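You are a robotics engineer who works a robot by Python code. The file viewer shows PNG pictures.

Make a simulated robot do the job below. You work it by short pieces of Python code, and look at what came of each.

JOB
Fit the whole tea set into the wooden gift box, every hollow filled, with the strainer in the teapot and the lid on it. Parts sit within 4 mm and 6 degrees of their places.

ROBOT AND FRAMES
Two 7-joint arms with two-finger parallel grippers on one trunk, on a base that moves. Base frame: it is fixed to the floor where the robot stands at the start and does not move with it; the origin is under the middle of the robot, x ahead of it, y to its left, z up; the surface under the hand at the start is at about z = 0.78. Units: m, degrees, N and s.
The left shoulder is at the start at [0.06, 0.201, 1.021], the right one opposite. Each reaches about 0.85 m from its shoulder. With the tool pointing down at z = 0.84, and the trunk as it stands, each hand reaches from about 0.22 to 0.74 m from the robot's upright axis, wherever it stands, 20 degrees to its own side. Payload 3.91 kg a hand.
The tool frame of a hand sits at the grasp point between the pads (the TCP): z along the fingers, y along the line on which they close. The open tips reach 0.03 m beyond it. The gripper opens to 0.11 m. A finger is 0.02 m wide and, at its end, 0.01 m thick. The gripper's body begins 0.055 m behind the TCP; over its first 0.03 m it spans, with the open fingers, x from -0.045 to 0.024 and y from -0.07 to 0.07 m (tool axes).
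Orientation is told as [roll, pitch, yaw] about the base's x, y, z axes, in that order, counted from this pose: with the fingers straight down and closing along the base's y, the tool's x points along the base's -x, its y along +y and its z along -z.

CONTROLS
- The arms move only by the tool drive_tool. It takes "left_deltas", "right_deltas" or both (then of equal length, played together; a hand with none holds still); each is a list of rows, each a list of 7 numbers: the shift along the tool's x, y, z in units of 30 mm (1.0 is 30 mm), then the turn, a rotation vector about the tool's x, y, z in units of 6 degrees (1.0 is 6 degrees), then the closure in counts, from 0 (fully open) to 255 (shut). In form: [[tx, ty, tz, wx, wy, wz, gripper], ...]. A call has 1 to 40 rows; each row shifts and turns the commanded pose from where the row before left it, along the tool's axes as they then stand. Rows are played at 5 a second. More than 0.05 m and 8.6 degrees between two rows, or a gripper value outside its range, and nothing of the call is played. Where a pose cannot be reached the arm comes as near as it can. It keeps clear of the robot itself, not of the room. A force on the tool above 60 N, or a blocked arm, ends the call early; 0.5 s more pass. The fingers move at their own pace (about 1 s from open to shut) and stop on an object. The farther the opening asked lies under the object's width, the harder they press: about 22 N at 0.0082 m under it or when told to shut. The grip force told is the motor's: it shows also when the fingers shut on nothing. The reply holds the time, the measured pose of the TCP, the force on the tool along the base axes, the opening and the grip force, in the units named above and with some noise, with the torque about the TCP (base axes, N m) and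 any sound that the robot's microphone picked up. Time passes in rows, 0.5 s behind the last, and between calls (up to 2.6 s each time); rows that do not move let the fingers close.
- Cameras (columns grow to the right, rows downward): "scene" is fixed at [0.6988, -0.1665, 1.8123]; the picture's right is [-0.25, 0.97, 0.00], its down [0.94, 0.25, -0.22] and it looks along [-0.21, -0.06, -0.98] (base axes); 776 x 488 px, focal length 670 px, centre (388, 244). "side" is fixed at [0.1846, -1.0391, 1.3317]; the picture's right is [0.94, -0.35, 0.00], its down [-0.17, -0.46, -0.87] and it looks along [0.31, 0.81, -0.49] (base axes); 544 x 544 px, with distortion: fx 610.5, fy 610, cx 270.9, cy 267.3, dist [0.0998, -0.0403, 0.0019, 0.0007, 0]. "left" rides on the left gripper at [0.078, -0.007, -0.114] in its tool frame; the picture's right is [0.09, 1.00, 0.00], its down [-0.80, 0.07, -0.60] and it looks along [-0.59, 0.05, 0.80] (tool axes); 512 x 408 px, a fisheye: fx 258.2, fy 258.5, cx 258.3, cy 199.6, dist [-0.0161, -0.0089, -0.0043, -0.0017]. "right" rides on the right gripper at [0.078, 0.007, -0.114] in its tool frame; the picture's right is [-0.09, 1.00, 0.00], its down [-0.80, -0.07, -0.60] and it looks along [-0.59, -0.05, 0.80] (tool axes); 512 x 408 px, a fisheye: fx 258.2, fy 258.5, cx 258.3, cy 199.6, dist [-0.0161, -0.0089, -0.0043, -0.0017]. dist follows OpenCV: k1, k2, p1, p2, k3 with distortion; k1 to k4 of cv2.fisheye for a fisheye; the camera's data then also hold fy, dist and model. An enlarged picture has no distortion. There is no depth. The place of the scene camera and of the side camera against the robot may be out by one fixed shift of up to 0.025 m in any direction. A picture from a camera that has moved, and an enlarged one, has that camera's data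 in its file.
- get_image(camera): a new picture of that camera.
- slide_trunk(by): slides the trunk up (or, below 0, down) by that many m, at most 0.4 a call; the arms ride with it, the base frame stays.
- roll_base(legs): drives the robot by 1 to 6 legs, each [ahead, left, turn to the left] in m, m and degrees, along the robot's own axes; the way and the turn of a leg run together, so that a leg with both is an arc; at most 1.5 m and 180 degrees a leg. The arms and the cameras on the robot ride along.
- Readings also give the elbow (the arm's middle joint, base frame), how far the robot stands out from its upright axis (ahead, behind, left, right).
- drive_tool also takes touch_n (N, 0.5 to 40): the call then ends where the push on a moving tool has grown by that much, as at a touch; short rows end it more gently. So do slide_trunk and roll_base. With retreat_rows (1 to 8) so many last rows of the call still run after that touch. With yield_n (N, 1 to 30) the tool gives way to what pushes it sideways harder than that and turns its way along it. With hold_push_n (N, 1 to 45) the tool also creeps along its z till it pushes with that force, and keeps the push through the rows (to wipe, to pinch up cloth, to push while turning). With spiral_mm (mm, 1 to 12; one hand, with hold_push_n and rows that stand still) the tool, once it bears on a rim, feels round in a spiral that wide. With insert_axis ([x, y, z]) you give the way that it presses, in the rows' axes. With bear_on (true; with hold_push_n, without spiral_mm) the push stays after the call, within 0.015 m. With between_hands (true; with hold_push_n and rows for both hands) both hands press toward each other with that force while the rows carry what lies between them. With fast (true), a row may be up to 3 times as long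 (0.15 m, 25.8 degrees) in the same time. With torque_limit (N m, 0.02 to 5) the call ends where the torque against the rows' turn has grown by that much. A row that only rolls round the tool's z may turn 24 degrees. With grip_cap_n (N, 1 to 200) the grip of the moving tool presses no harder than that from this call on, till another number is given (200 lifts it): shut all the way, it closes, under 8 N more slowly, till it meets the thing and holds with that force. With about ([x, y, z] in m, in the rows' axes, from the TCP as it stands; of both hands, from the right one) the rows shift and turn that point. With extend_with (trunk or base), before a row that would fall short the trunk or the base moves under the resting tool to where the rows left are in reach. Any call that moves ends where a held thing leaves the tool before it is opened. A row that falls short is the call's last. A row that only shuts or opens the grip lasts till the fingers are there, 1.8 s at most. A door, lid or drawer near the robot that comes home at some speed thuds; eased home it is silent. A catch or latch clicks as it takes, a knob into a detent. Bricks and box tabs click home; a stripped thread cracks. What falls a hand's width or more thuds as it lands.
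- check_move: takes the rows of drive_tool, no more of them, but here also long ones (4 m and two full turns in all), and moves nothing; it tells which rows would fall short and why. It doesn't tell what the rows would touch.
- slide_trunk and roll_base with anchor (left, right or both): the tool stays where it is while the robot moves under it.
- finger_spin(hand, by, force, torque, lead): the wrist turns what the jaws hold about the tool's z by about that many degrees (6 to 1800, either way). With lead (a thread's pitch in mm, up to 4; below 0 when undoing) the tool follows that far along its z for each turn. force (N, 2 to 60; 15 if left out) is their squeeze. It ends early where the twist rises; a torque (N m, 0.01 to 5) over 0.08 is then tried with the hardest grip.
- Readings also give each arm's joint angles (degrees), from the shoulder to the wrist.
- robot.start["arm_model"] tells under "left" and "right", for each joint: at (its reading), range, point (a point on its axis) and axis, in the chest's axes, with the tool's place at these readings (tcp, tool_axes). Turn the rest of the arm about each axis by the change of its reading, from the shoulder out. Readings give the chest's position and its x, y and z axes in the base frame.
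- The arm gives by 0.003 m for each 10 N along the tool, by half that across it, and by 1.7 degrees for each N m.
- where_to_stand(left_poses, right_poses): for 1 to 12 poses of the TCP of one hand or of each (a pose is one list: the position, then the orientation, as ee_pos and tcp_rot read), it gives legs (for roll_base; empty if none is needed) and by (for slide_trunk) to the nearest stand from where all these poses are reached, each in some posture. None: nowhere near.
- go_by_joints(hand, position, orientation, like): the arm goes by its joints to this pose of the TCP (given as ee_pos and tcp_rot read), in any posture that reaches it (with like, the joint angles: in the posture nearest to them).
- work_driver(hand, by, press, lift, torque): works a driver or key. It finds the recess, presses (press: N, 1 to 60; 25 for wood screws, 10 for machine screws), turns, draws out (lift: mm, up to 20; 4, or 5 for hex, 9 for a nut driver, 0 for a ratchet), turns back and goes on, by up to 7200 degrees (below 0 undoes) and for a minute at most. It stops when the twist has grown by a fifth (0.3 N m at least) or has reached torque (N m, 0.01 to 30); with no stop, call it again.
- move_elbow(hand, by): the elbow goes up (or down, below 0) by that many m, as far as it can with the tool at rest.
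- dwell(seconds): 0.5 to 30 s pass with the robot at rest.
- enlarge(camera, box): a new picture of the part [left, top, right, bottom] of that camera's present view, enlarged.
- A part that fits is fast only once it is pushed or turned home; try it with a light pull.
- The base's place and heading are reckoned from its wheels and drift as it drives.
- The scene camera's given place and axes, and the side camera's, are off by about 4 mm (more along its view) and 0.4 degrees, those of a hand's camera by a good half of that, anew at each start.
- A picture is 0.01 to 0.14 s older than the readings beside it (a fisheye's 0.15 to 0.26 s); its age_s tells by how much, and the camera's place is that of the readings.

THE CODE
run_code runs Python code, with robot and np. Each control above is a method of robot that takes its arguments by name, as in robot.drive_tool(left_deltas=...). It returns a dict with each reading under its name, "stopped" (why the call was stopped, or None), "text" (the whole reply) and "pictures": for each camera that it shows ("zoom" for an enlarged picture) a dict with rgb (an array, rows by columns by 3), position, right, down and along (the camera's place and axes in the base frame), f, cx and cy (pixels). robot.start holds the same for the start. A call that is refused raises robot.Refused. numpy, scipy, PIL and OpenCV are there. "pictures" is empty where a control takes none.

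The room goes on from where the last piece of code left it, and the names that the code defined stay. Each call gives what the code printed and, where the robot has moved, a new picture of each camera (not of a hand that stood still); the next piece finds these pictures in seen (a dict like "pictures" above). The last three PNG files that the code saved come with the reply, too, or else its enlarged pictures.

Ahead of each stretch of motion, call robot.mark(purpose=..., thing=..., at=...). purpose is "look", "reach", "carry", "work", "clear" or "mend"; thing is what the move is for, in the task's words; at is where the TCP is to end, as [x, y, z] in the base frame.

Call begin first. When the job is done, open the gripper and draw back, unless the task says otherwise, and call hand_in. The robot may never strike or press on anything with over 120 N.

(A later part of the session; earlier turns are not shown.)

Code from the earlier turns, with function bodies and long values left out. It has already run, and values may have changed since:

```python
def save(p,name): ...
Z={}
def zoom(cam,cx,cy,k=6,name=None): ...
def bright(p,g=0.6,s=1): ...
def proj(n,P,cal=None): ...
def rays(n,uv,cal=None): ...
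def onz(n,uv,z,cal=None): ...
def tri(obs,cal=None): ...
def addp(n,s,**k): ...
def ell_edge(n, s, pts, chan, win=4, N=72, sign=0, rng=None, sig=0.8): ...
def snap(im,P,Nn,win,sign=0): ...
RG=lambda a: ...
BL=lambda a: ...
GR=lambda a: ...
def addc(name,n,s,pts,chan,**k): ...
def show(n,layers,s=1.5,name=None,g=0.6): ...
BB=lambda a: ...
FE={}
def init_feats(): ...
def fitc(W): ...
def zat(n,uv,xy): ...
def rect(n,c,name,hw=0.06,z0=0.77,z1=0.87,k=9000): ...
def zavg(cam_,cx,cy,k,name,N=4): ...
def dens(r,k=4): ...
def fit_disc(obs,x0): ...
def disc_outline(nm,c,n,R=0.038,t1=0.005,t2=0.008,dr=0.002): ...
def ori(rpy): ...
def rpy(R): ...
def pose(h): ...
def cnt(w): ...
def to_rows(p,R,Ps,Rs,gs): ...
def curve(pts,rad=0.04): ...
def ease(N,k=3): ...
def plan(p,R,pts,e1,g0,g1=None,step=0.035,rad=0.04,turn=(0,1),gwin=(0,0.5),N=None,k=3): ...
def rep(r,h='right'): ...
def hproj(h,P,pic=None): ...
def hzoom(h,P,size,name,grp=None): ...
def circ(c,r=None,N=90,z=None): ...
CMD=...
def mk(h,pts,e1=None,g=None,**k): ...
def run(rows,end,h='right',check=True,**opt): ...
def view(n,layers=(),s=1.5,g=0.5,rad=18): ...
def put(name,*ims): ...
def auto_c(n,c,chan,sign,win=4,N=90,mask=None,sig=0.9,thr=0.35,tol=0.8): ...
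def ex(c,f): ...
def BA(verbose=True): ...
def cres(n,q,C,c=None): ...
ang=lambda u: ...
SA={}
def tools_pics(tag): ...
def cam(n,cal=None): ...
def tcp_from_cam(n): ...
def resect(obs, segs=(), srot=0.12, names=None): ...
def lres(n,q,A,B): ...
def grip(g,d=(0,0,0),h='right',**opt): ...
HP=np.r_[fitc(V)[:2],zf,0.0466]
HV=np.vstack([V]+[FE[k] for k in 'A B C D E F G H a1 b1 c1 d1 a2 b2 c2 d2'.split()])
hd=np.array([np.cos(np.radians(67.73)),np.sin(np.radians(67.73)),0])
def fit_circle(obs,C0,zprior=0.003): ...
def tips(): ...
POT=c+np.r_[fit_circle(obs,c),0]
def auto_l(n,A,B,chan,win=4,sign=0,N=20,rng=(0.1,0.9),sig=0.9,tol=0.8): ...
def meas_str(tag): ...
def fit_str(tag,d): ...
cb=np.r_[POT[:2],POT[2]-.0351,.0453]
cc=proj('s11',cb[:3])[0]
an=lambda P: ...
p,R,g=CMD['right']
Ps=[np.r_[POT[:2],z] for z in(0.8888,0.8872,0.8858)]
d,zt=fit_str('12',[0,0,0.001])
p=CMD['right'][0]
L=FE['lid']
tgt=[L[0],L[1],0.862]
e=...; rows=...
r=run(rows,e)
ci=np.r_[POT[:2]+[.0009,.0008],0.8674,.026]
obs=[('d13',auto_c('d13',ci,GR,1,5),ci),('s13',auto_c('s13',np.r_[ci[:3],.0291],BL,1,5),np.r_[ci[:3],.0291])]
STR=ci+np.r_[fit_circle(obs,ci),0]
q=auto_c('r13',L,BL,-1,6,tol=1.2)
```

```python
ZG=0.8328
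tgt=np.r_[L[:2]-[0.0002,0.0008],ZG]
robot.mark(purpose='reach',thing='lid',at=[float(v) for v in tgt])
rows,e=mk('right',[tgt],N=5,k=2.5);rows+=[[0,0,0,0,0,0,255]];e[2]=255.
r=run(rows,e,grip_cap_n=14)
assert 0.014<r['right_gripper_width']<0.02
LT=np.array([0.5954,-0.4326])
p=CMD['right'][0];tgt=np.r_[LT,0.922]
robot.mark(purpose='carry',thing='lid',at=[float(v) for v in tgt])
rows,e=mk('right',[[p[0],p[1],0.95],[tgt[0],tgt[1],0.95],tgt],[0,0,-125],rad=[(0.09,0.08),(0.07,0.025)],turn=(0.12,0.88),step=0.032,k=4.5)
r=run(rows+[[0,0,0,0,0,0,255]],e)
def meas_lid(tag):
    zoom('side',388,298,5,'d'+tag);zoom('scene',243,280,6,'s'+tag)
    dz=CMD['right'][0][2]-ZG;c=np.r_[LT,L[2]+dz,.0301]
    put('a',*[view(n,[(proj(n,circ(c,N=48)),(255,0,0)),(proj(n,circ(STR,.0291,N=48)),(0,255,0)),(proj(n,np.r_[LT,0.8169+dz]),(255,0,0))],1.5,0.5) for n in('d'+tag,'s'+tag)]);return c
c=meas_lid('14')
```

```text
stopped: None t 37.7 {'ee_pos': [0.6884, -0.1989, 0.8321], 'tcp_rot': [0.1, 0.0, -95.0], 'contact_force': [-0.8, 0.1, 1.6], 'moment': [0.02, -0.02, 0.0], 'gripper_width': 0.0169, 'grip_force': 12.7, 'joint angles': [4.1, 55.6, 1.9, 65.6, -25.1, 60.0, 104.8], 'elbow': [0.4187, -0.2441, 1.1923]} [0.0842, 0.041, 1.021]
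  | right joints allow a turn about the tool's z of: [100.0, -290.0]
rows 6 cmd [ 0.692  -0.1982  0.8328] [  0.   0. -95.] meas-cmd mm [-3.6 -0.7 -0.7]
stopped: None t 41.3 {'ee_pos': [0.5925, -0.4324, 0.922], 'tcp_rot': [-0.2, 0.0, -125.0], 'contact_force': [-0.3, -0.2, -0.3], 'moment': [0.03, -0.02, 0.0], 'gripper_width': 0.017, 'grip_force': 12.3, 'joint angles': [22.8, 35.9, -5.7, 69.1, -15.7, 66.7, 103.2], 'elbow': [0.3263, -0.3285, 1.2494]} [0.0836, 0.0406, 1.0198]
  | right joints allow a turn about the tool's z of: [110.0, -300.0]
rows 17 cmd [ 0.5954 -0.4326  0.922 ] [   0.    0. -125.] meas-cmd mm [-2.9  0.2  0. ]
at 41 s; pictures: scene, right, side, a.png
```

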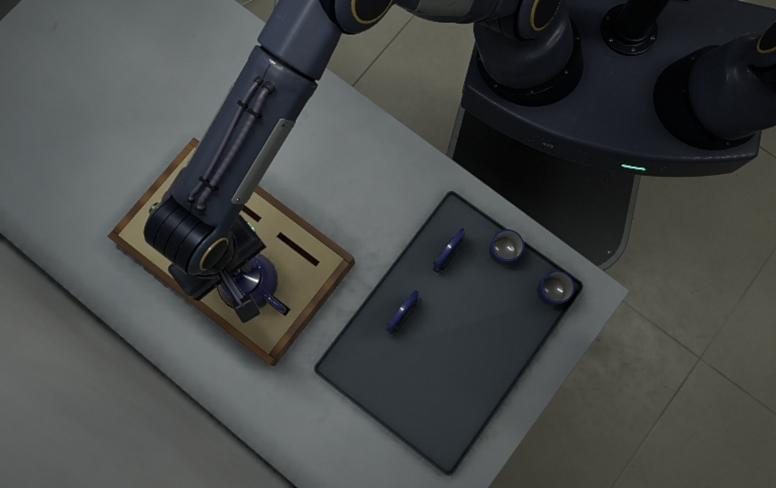

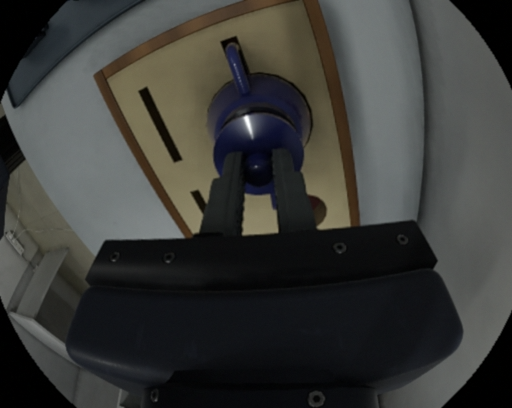

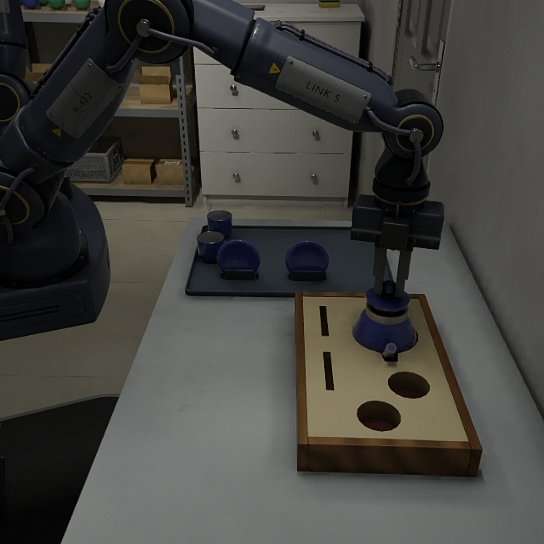

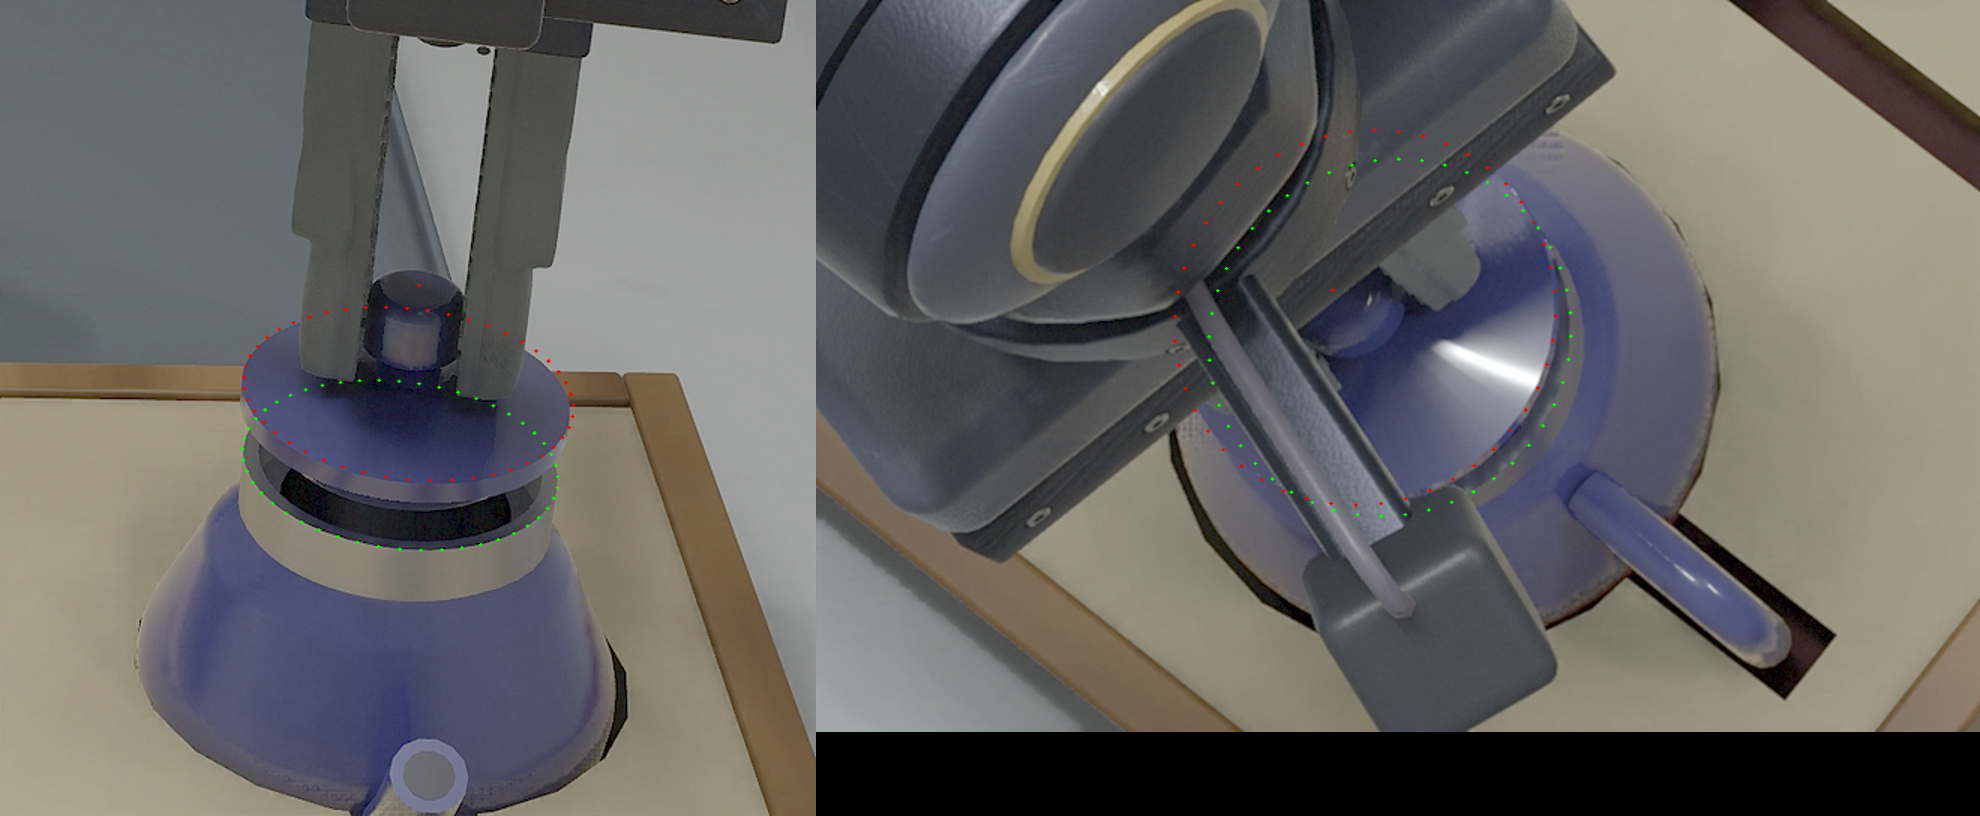

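```python
p,R,g=CMD['right'];Ps=[np.r_[LT+[.0002,0],z] for z in(0.9195,0.9155,0.912,0.910,0.9088)]
robot.mark(purpose='carry',thing='lid',at=[float(v) for v in Ps[-1]])
r=run(to_rows(p,R,Ps,[R]*5,[g]*5),[Ps[-1],R,g],touch_n=7)
c=meas_lid('15')
```

```text
stopped: None t 42.6 {'ee_pos': [0.59, -0.4346, 0.9093], 'tcp_rot': [-0.1, 0.0, -125.0], 'contact_force': [0.8, 0.2, -0.2], 'moment': [0.01, -0.02, 0.02], 'gripper_width': 0.017, 'grip_force': 12.9, 'joint angles': [23.2, 36.7, -5.8, 69.8, -15.7, 65.0, 103.1], 'elbow': [0.3264, -0.3294, 1.2483]} [0.0836, 0.0407, 1.0198]
  | right joints allow a turn about the tool's z of: [110.0, -300.0]
rows 5 cmd [ 0.5956 -0.4326  0.9088] [   0.    0. -125.] meas-cmd mm [-5.6 -2.   0.5]
at 43 s; pictures: scene, right, side, a.png
```

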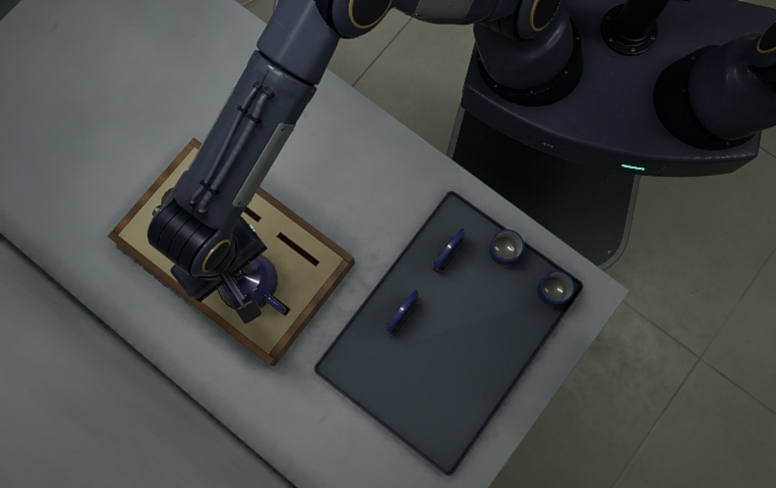

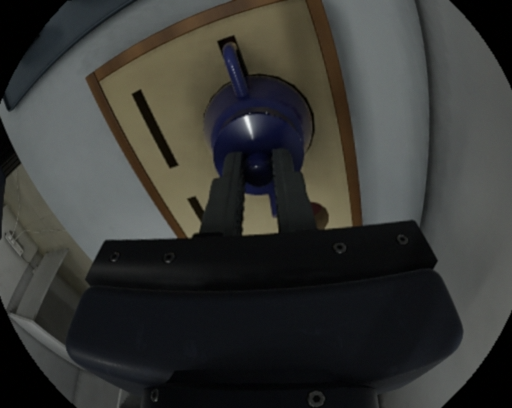

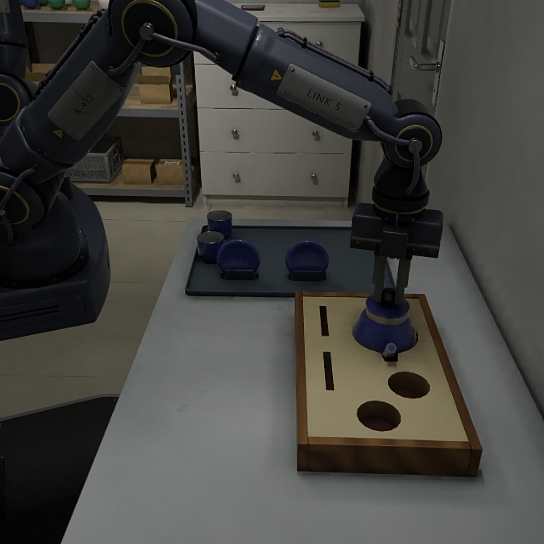

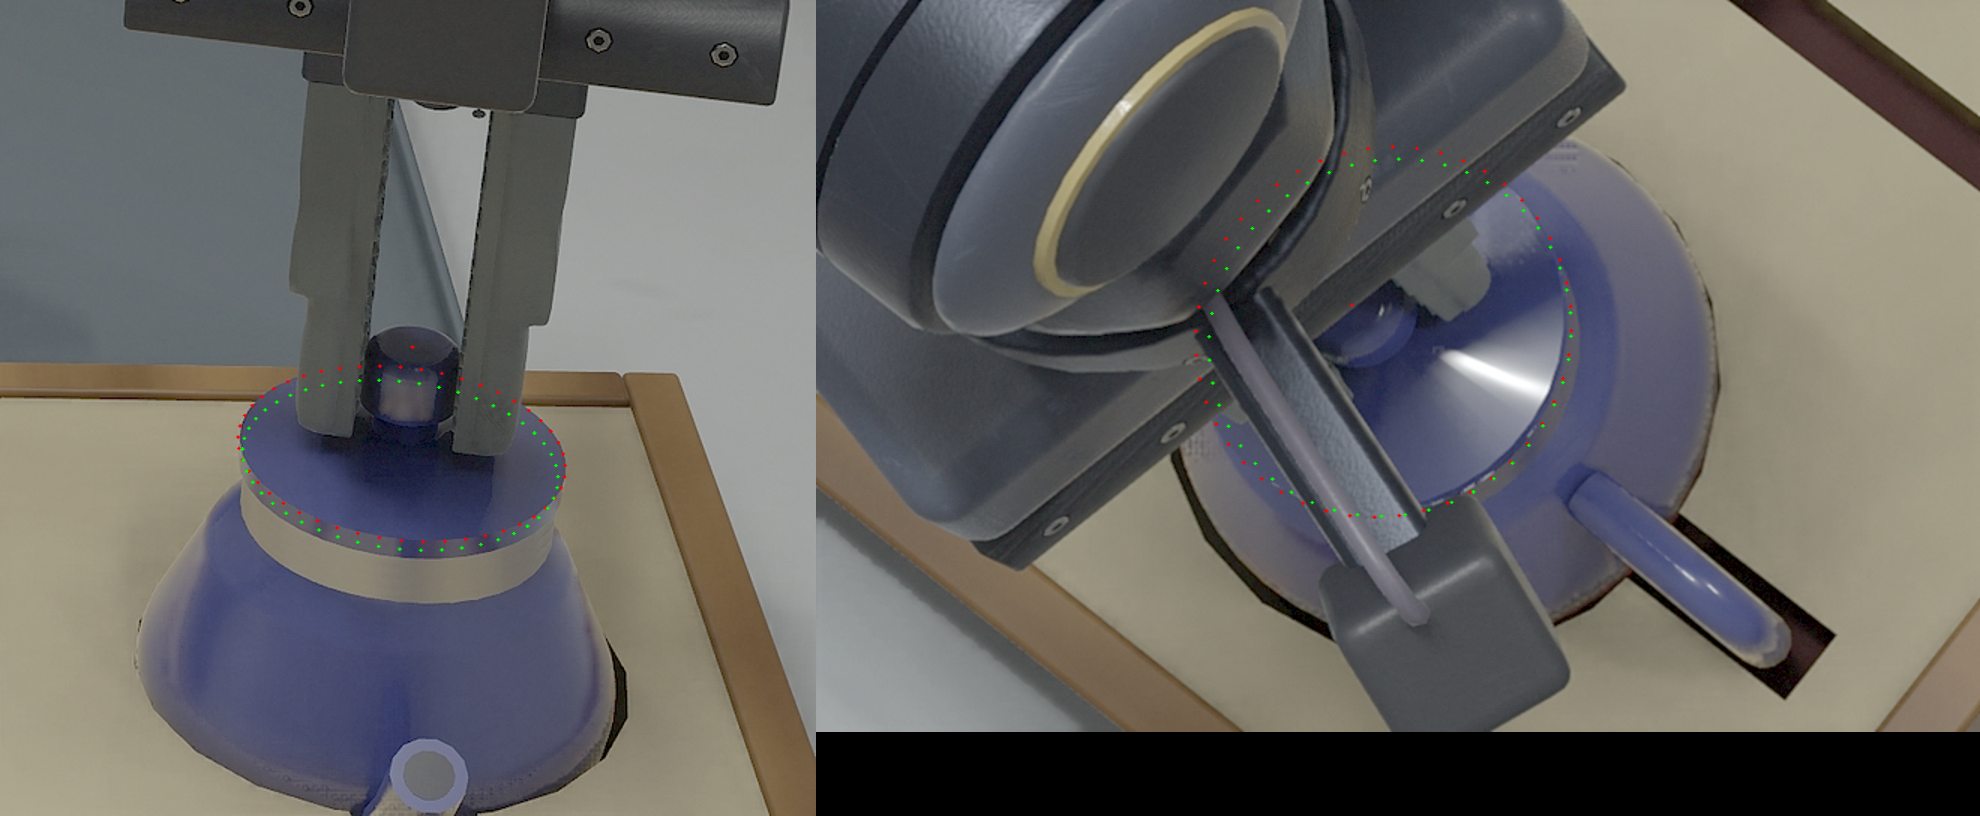

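```python
p,R,g=CMD['right'];p1=p+[0,0,-.0014]
robot.mark(purpose='work',thing='lid',at=[float(v) for v in p1])
r=run(to_rows(p,R,[p1],[R],[g]),[p1,R,g],touch_n=7)
robot.mark(purpose='clear',thing='lid',at=[float(v) for v in p1])
r=grip(cnt(0.034));assert r['right_gripper_width']>0.03
def nrm(x): return np.array([np.cos(x[3])*np.cos(x[4]),np.sin(x[3])*np.cos(x[4]),np.sin(x[4])])
SC={k:SA[k][:3]+0.0037*nrm(SA[k]) for k in SA};print(SC)
s=SC[2];tgt=[s[0],s[1],0.905]
robot.mark(purpose='reach',thing='saucer',at=[float(v) for v in tgt])
rows,e=mk('right',[[p1[0],p1[1],0.96],[s[0],s[1],0.95],tgt],[0,0,-22.2],rad=[(0.028,0.05),(0.08,0.04)],turn=(0.08,0.97),step=0.04,k=3)
r=run(rows,e)
def disc_pts(c,n,R=0.0379,N=48):
    u=np.cross([0,0,1],n);u/=np.linalg.norm(u);v=np.cross(n,u);a=np.linspace(0,2*np.pi,N,endpoint=False)[:,None];return c+R*(np.cos(a)*u+np.sin(a)*v)
zoom('side',387,310,5,'d16');zoom('scene',250,283,6,'s16');tools_pics('16');zoom('side',307,245,6,'d16l');Z['r16']['T']=tuple(CMD['right'][:2])
put('a',*[view(n,[(proj(n,circ(np.r_[LT,0.8713],.0301,N=48)),(255,0,0)),(proj(n,HV),(0,255,0))],1.4,0.5) for n in('d16','s16')])
put('b',*[view(n,[(proj(n,disc_pts(SA[2][:3],nrm(SA[2]))),(255,0,0)),(proj(n,tips()),(0,255,0))],1.6,0.5) for n in('r16','d16l')])
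```

```text
stopped: None t 43.1 {'ee_pos': [0.5904, -0.4342, 0.9092], 'tcp_rot': [-0.1, -0.1, -125.1], 'contact_force': [-2.0, 0.4, 1.8], 'moment': [-0.01, -0.03, -0.02], 'gripper_width': 0.017, 'grip_force': 13.3, 'joint angles': [23.1, 36.8, -5.9, 69.7, -15.7, 65.0, 103.2], 'elbow': [0.3281, -0.3281, 1.2439]} [0.0834, 0.0407, 1.0198]
  | right joints allow a turn about the tool's z of: [110.0, -300.0]
rows 1 cmd [ 0.5956 -0.4326  0.9074] [   0.    0. -125.] meas-cmd mm [-5.2 -1.6  1.8]
stopped: None t 43.9 {'ee_pos': [0.5913, -0.4338, 0.9071], 'tcp_rot': [-0.1, -0.1, -125.0], 'contact_force': [-0.4, 0.1, -1.0], 'mean force': [-0.29, -0.52, 1.16], 'moment': [-0.01, -0.02, -0.02], 'gripper_width': 0.0341, 'grip_force': 0.2, 'joint angles': [23.1, 36.8, -5.9, 69.9, -15.7, 64.8, 103.2], 'elbow': [0.3281, -0.3281, 1.2439]} [0.0836, 0.0407, 1.0197]
  | right joints allow a turn about the tool's z of: [110.0, -300.0]
rows 1 cmd [ 0.5956 -0.4326  0.9074] [   0.    0. -125.] meas-cmd mm [-4.3 -1.2 -0.3]
{1: array([ 0.4687, -0.1487,  0.8218]), 2: array([ 0.5797, -0.1937,  0.821 ])}
stopped: None t 48.7 {'ee_pos': [0.5761, -0.195, 0.906], 'tcp_rot': [-0.1, 0.0, -22.2], 'contact_force': [-0.1, -0.2, -0.1], 'moment': [0.03, 0.0, -0.02], 'gripper_width': 0.0341, 'grip_force': 0.1, 'joint angles': [11.4, 33.6, 15.9, 94.2, -34.3, 58.9, 43.8], 'elbow': [0.3256, -0.2929, 1.2729]} [0.0836, 0.0411, 1.0203]
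  | right joints allow a turn about the tool's z of: [200.0, -230.0]
rows 21 cmd [ 0.5797 -0.1937  0.905 ] [  0.    0.  -22.2] meas-cmd mm [-3.6 -1.3  1. ]
at 49 s; pictures: scene, right, side, a.png, b.png
```

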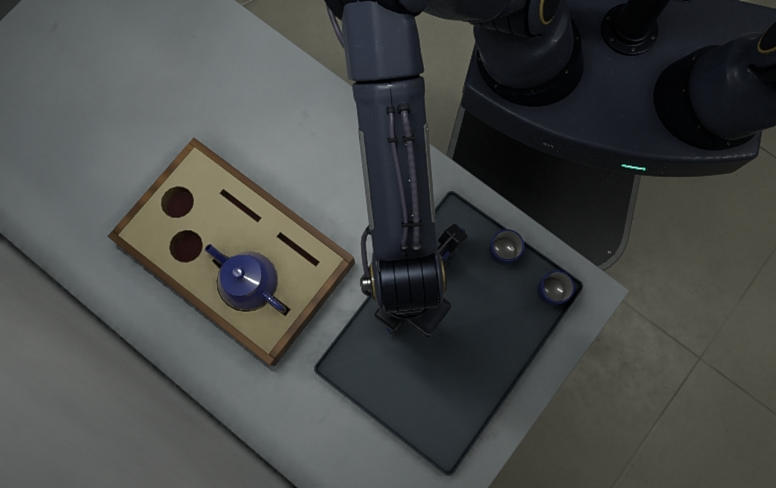

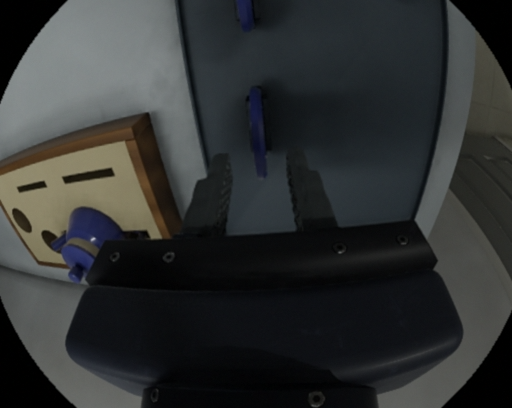

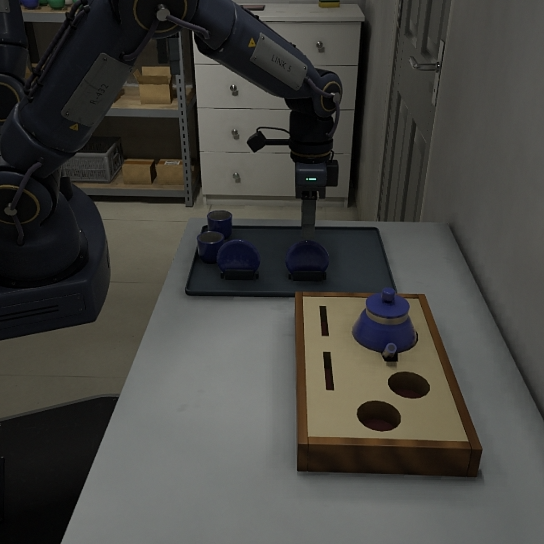

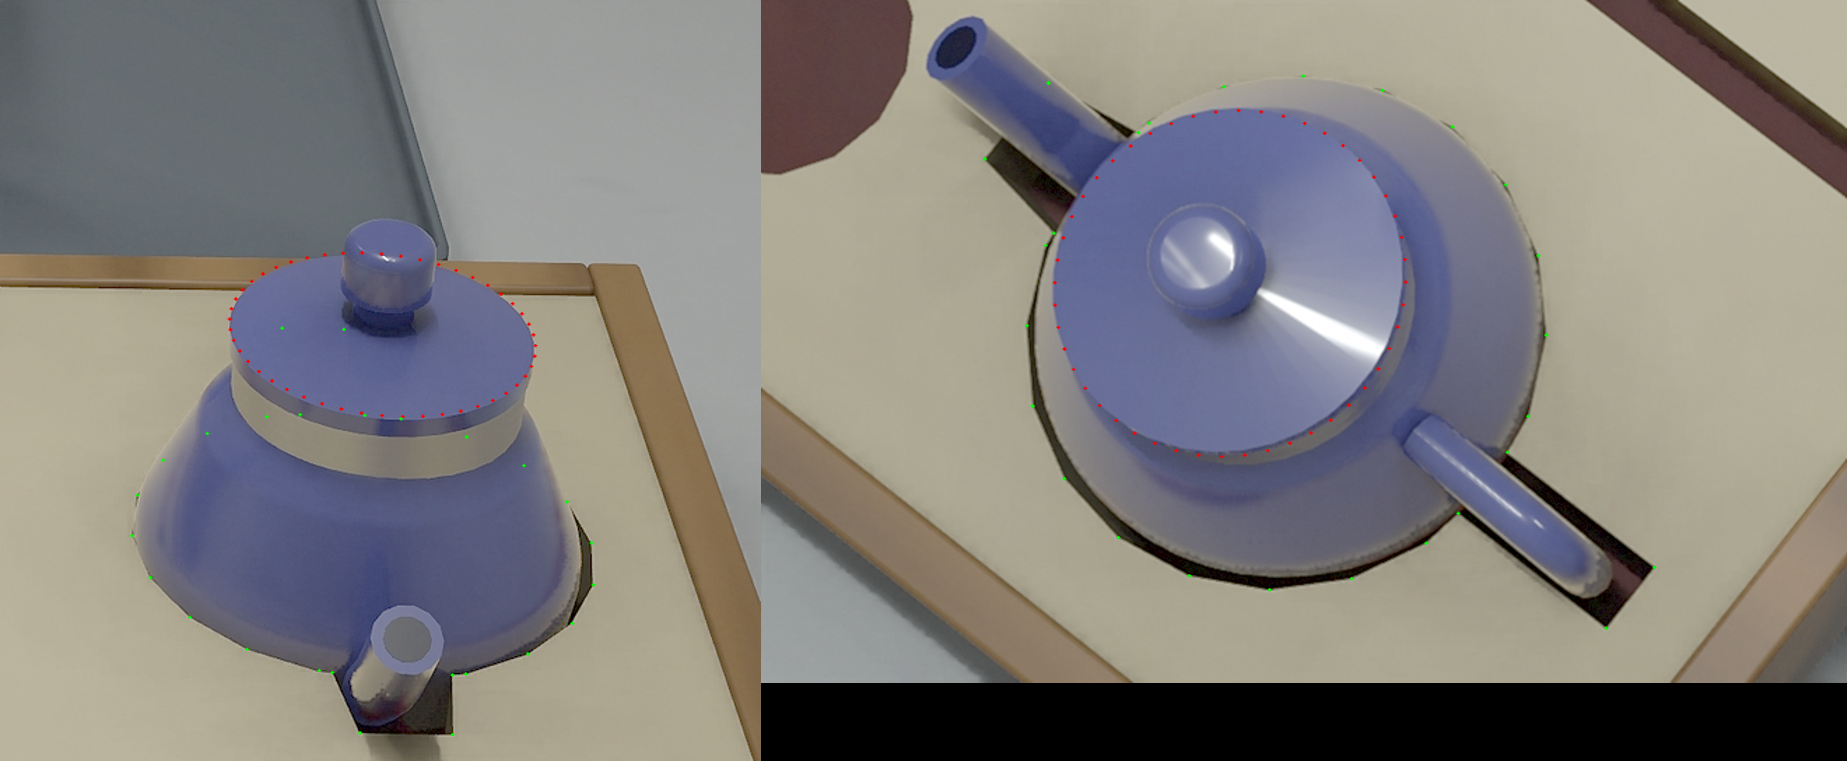

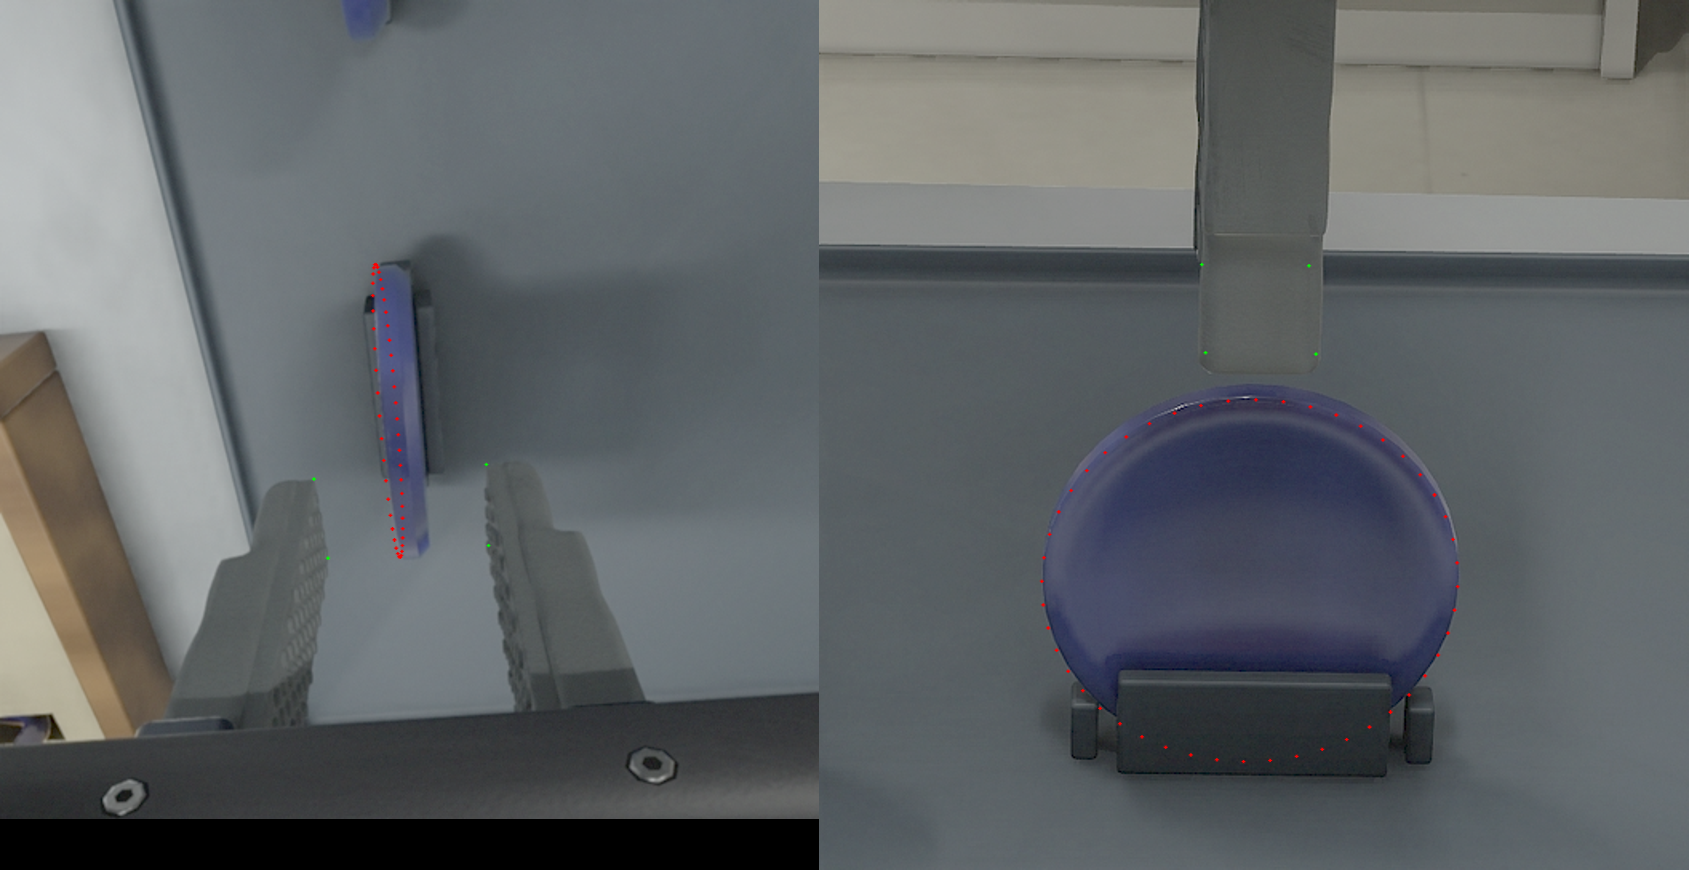

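```python
ZS=0.851
tgt=np.r_[s[:2],ZS]
robot.mark(purpose='reach',thing='saucer',at=[float(v) for v in tgt])
rows,e=mk('right',[tgt],N=6,k=3);rows+=[[0,0,0,0,0,0,255]];e[2]=255.
r=run(rows,e,grip_cap_n=14)
tools_pics('17');Z['r17']['T']=tuple(CMD['right'][:2])
put('b',view('r17',[(proj('r17',disc_pts(SA[2][:3],nrm(SA[2]))),(255,0,0))],2,0.5))
```

```text
stopped: None t 51.4 {'ee_pos': [0.5763, -0.1934, 0.8523], 'tcp_rot': [0.0, 0.0, -22.2], 'contact_force': [-0.7, 0.4, 0.6], 'moment': [0.03, 0.0, -0.01], 'gripper_width': 0.0077, 'grip_force': 8.9, 'joint angles': [11.8, 39.1, 13.0, 96.0, -37.2, 51.4, 45.7], 'elbow': [0.3495, -0.2917, 1.2526]} [0.0836, 0.0411, 1.0203]
  | right joints allow a turn about the tool's z of: [200.0, -240.0]
rows 7 cmd [ 0.5797 -0.1937  0.851 ] [  0.    0.  -22.2] meas-cmd mm [-3.4  0.3  1.3]
at 51 s; pictures: scene, right, side, b.png
```

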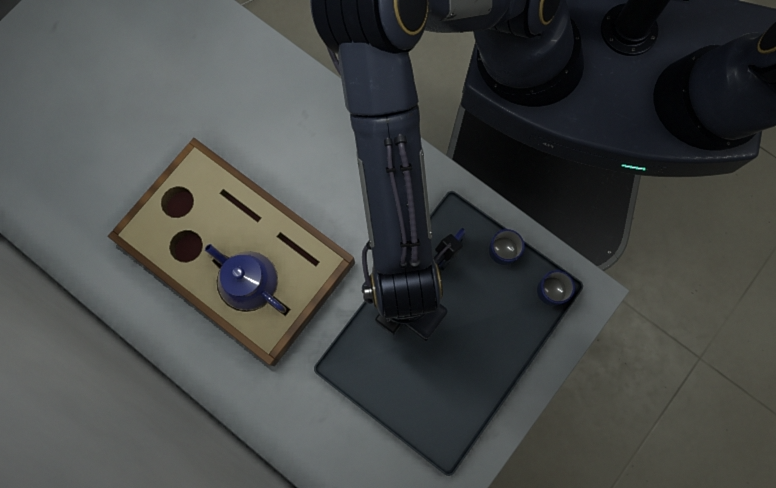

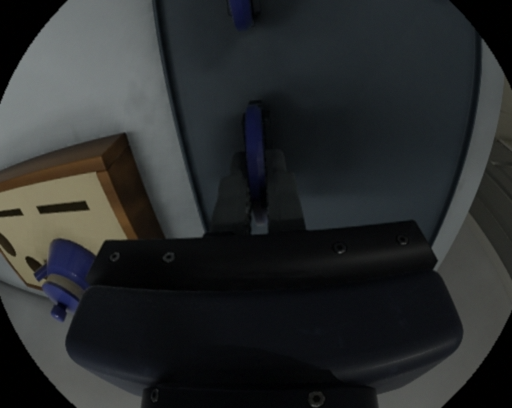

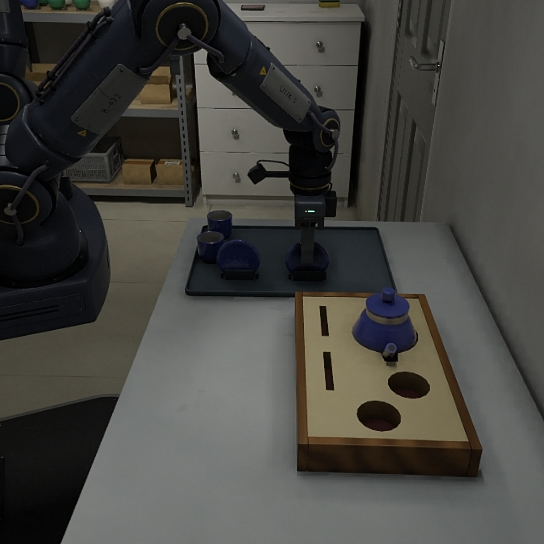

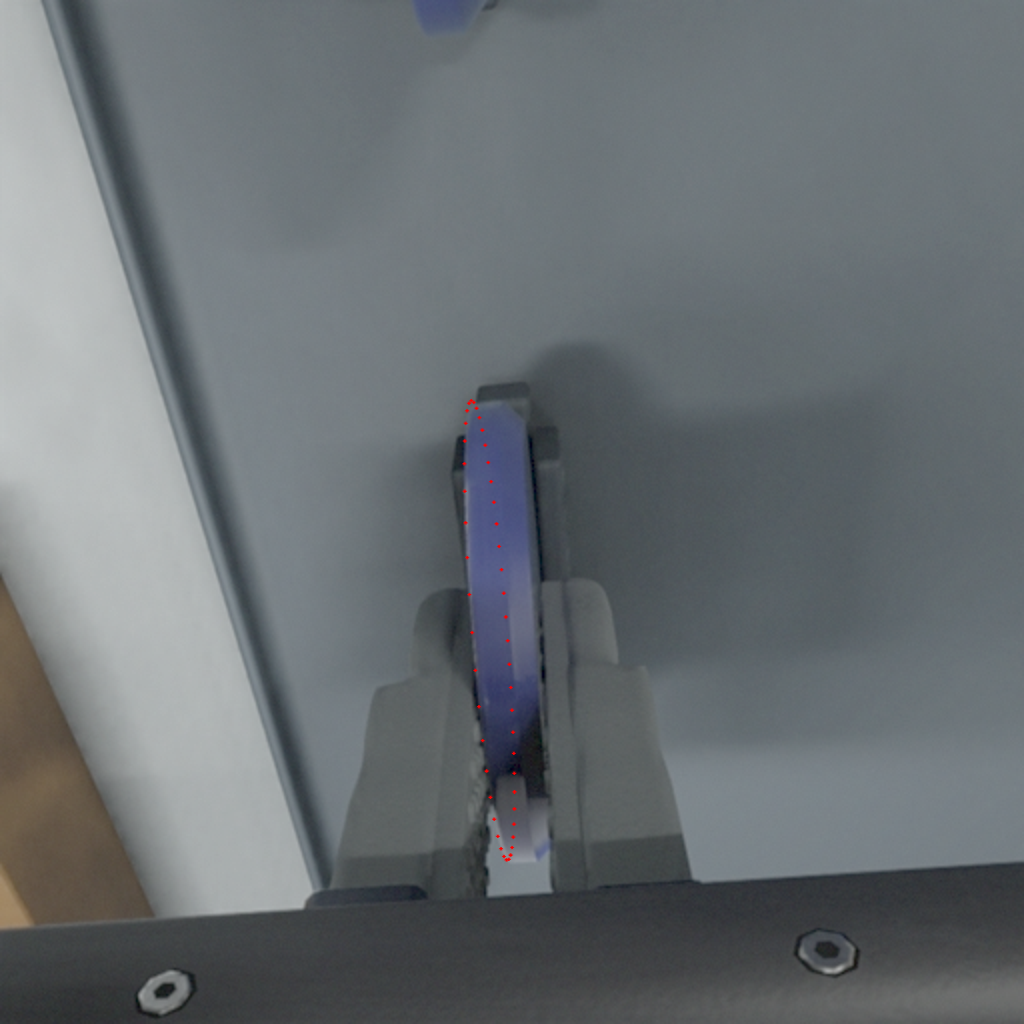

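```python
SL={k:np.mean([FE[a+str(k)] for a in 'abcd'],0) for k in(1,2)};print(SL)
p=CMD['right'][0];tgt=np.r_[SL[2][:2],0.8945]
robot.mark(purpose='carry',thing='saucer',at=[float(v) for v in tgt])
rows,e=mk('right',[[p[0],p[1],0.93],[tgt[0],tgt[1],0.93],tgt],[0,0,-112.27],rad=[(0.048,0.06),(0.08,0.03)],turn=(0.09,0.95),step=0.032,k=4.5)
r=run(rows+[[0,0,0,0,0,0,255]],e)
sn=np.array([np.cos(np.radians(-22.27)),np.sin(np.radians(-22.27)),0])
def px(cam_,P):
    Z['tmp_']=None;n=cam_[0] if cam_=='scene' else 'd';Z[n+'_full']=robot.start['pictures'][cam_];return proj(n+'_full',P)[0]
def meas_sau(tag,k):
    c=np.r_[SL[k][:2],0.8217+CMD['right'][0][2]-ZS]
    zoom('side',*px('side',c-[0,0,.01]),6,'d'+tag);zoom('scene',*px('scene',c),6,'s'+tag)
    p,R=CMD['right'][:2];hzoom('right',p+R.apply([0.015,0,.035]),150,'r'+tag);Z['r'+tag]['T']=(p,R)
    for n,s_ in(('d'+tag,1.8),('s'+tag,1.5),('r'+tag,1.8)):
        put(n[0],view(n,[(disc_outline(n,c-.004*sn,sn,.0379,.0055,.008,.003)[::2,0],(255,0,0)),(proj(n,HV),(0,255,0))],s_,0.5,14))
    return c
c=meas_sau('18',2)
```

```text
{1: array([ 0.5282, -0.3735,  0.8213]), 2: array([ 0.4846, -0.4801,  0.8213])}
stopped: None t 56.0 {'ee_pos': [0.4806, -0.4812, 0.8949], 'tcp_rot': [-0.2, 0.1, -112.3], 'contact_force': [0.2, -0.9, -0.6], 'moment': [0.01, -0.01, -0.01], 'gripper_width': 0.0076, 'grip_force': 13.6, 'joint angles': [35.5, 25.8, -4.9, 86.8, -15.9, 55.6, 80.3], 'elbow': [0.2606, -0.3449, 1.2764]} [0.0833, 0.0405, 1.0203]
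  | right joints allow a turn about the tool's z of: [140.0, -280.0]
rows 21 cmd [ 0.4846 -0.4801  0.8945] [   0.      0.   -112.27] meas-cmd mm [-4.  -1.1  0.4]
at 56 s; pictures: scene, right, side, d.png, s.png, r.png
```

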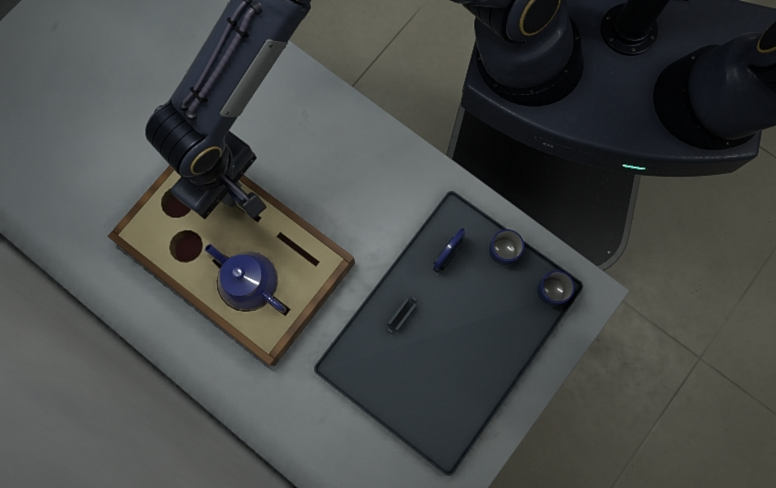

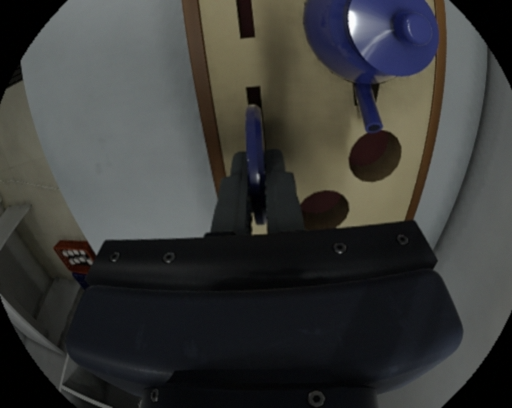

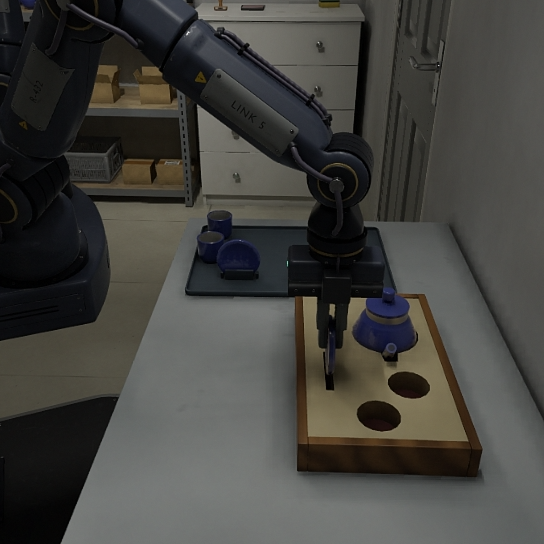

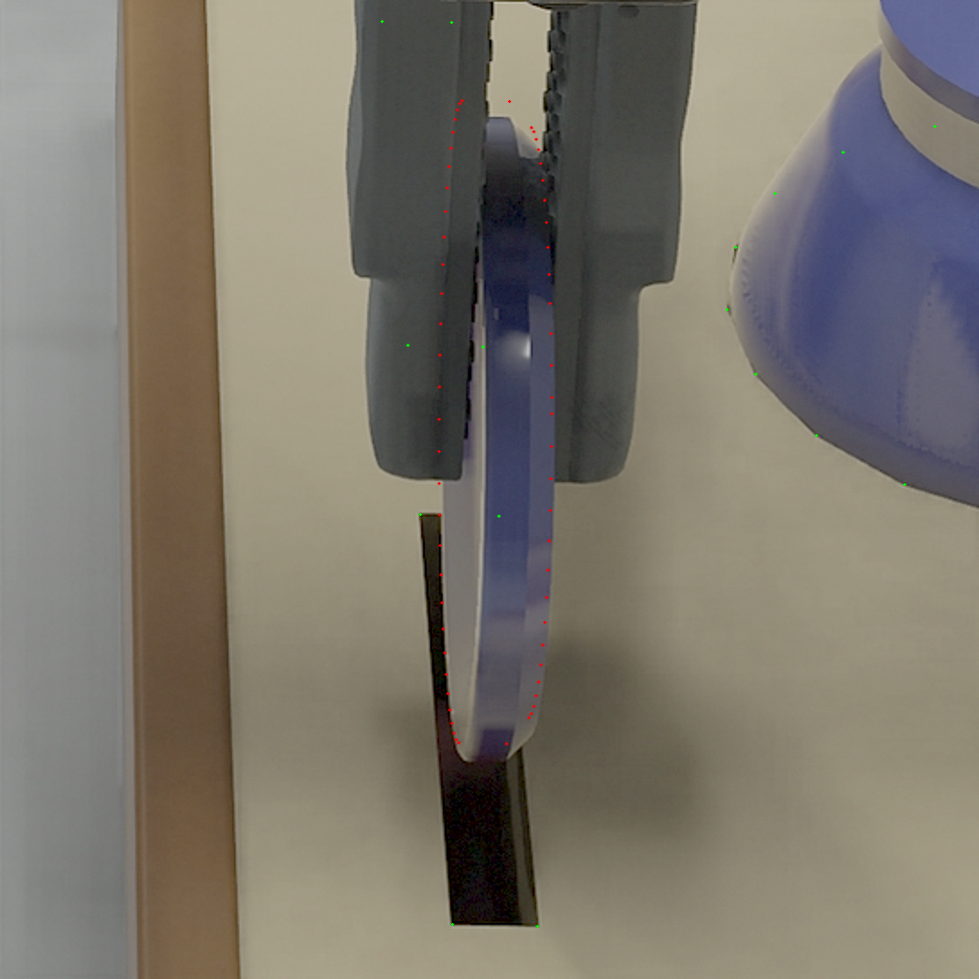

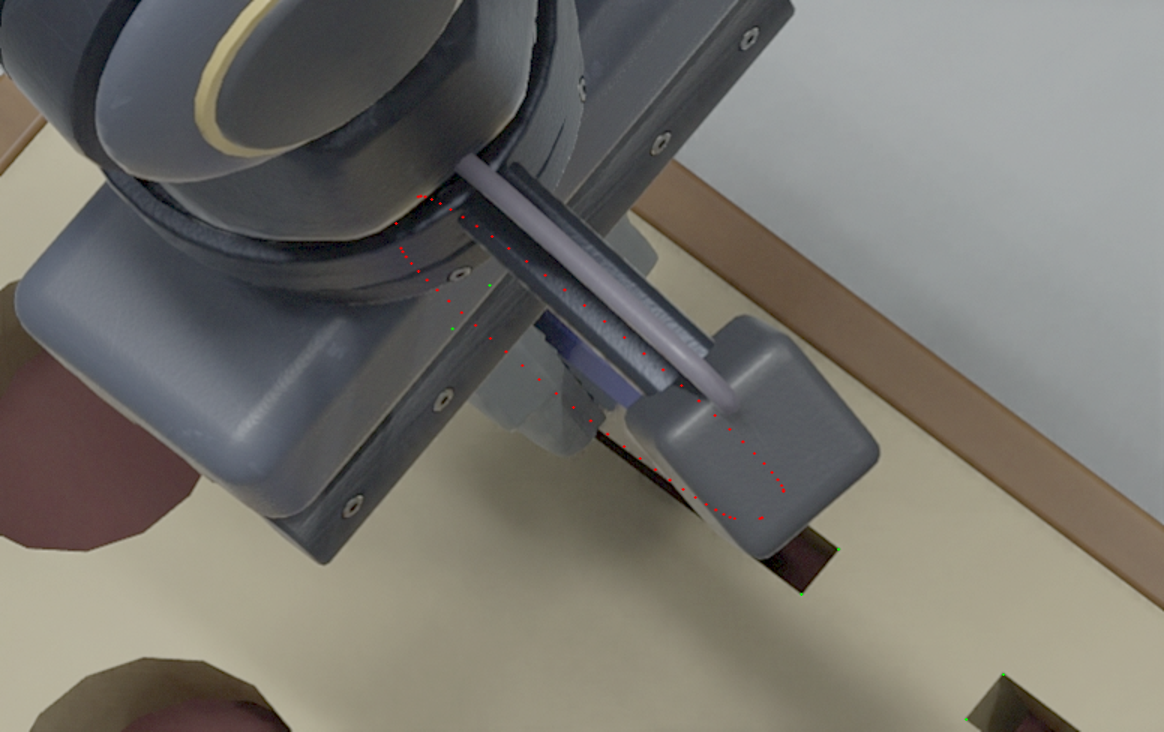

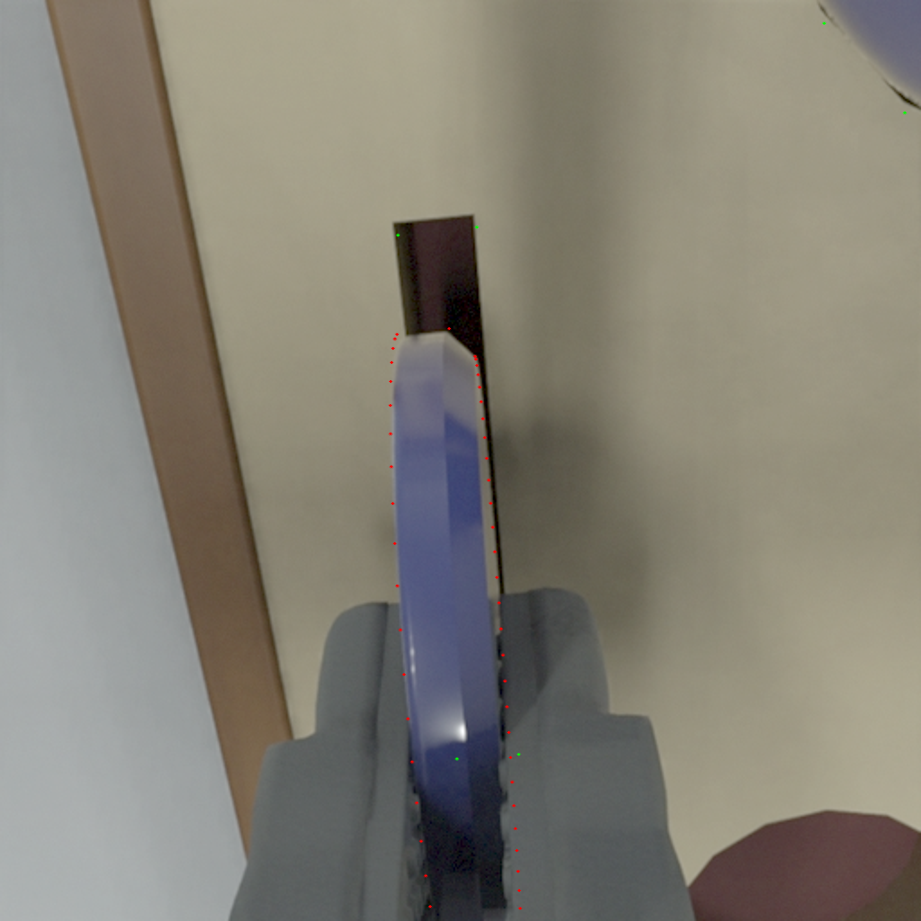

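```python
def lower(xy,zs,touch=4,first=0.8):
    p,R,g=CMD['right'];Ps=[np.r_[xy,z] for z in zs];Ps[0][:2]=p[:2]*(1-first)+np.array(xy)*first
    return run(to_rows(p,R,Ps,[R]*len(Ps),[g]*len(Ps)),[Ps[-1],R,g],touch_n=touch)
xy=(SL[2]+.0012*hd-.0003*sn)[:2]
robot.mark(purpose='carry',thing='saucer',at=[float(xy[0]),float(xy[1]),0.8585])
r=lower(xy,[.892,.888,.883,.877,.871,.865,.861,.8585])
c=meas_sau('19',2)
```

```text
stopped: stopped in row 8 (right hand): the force on the tool changed by as much as was asked; the commanded pose now lies on the row's line, as far along as the tool got t 58.5 {'ee_pos': [0.4799, -0.481, 0.8602], 'tcp_rot': [-0.1, 0.1, -112.3], 'contact_force': [0.2, -0.6, 0.3], 'moment': [-0.04, -0.04, 0.0], 'gripper_width': 0.0076, 'grip_force': 12.7, 'joint angles': [36.2, 29.1, -5.6, 88.4, -15.9, 50.3, 80.3], 'elbow': [0.2743, -0.355, 1.264]} [0.0834, 0.0405, 1.0202]
  | right joints allow a turn about the tool's z of: [140.0, -280.0]
  | stopped in row 8 (right hand): the force on the tool changed by as much as was asked; the commanded pose now lies on the row's line, as far along as the tool got
rows 8 cmd [ 0.4848 -0.4789  0.8585] [   0.      0.   -112.27] meas-cmd mm [-4.9 -2.1  1.7]
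at 58 s; pictures: scene, right, side, d.png, s.png, r.png
```

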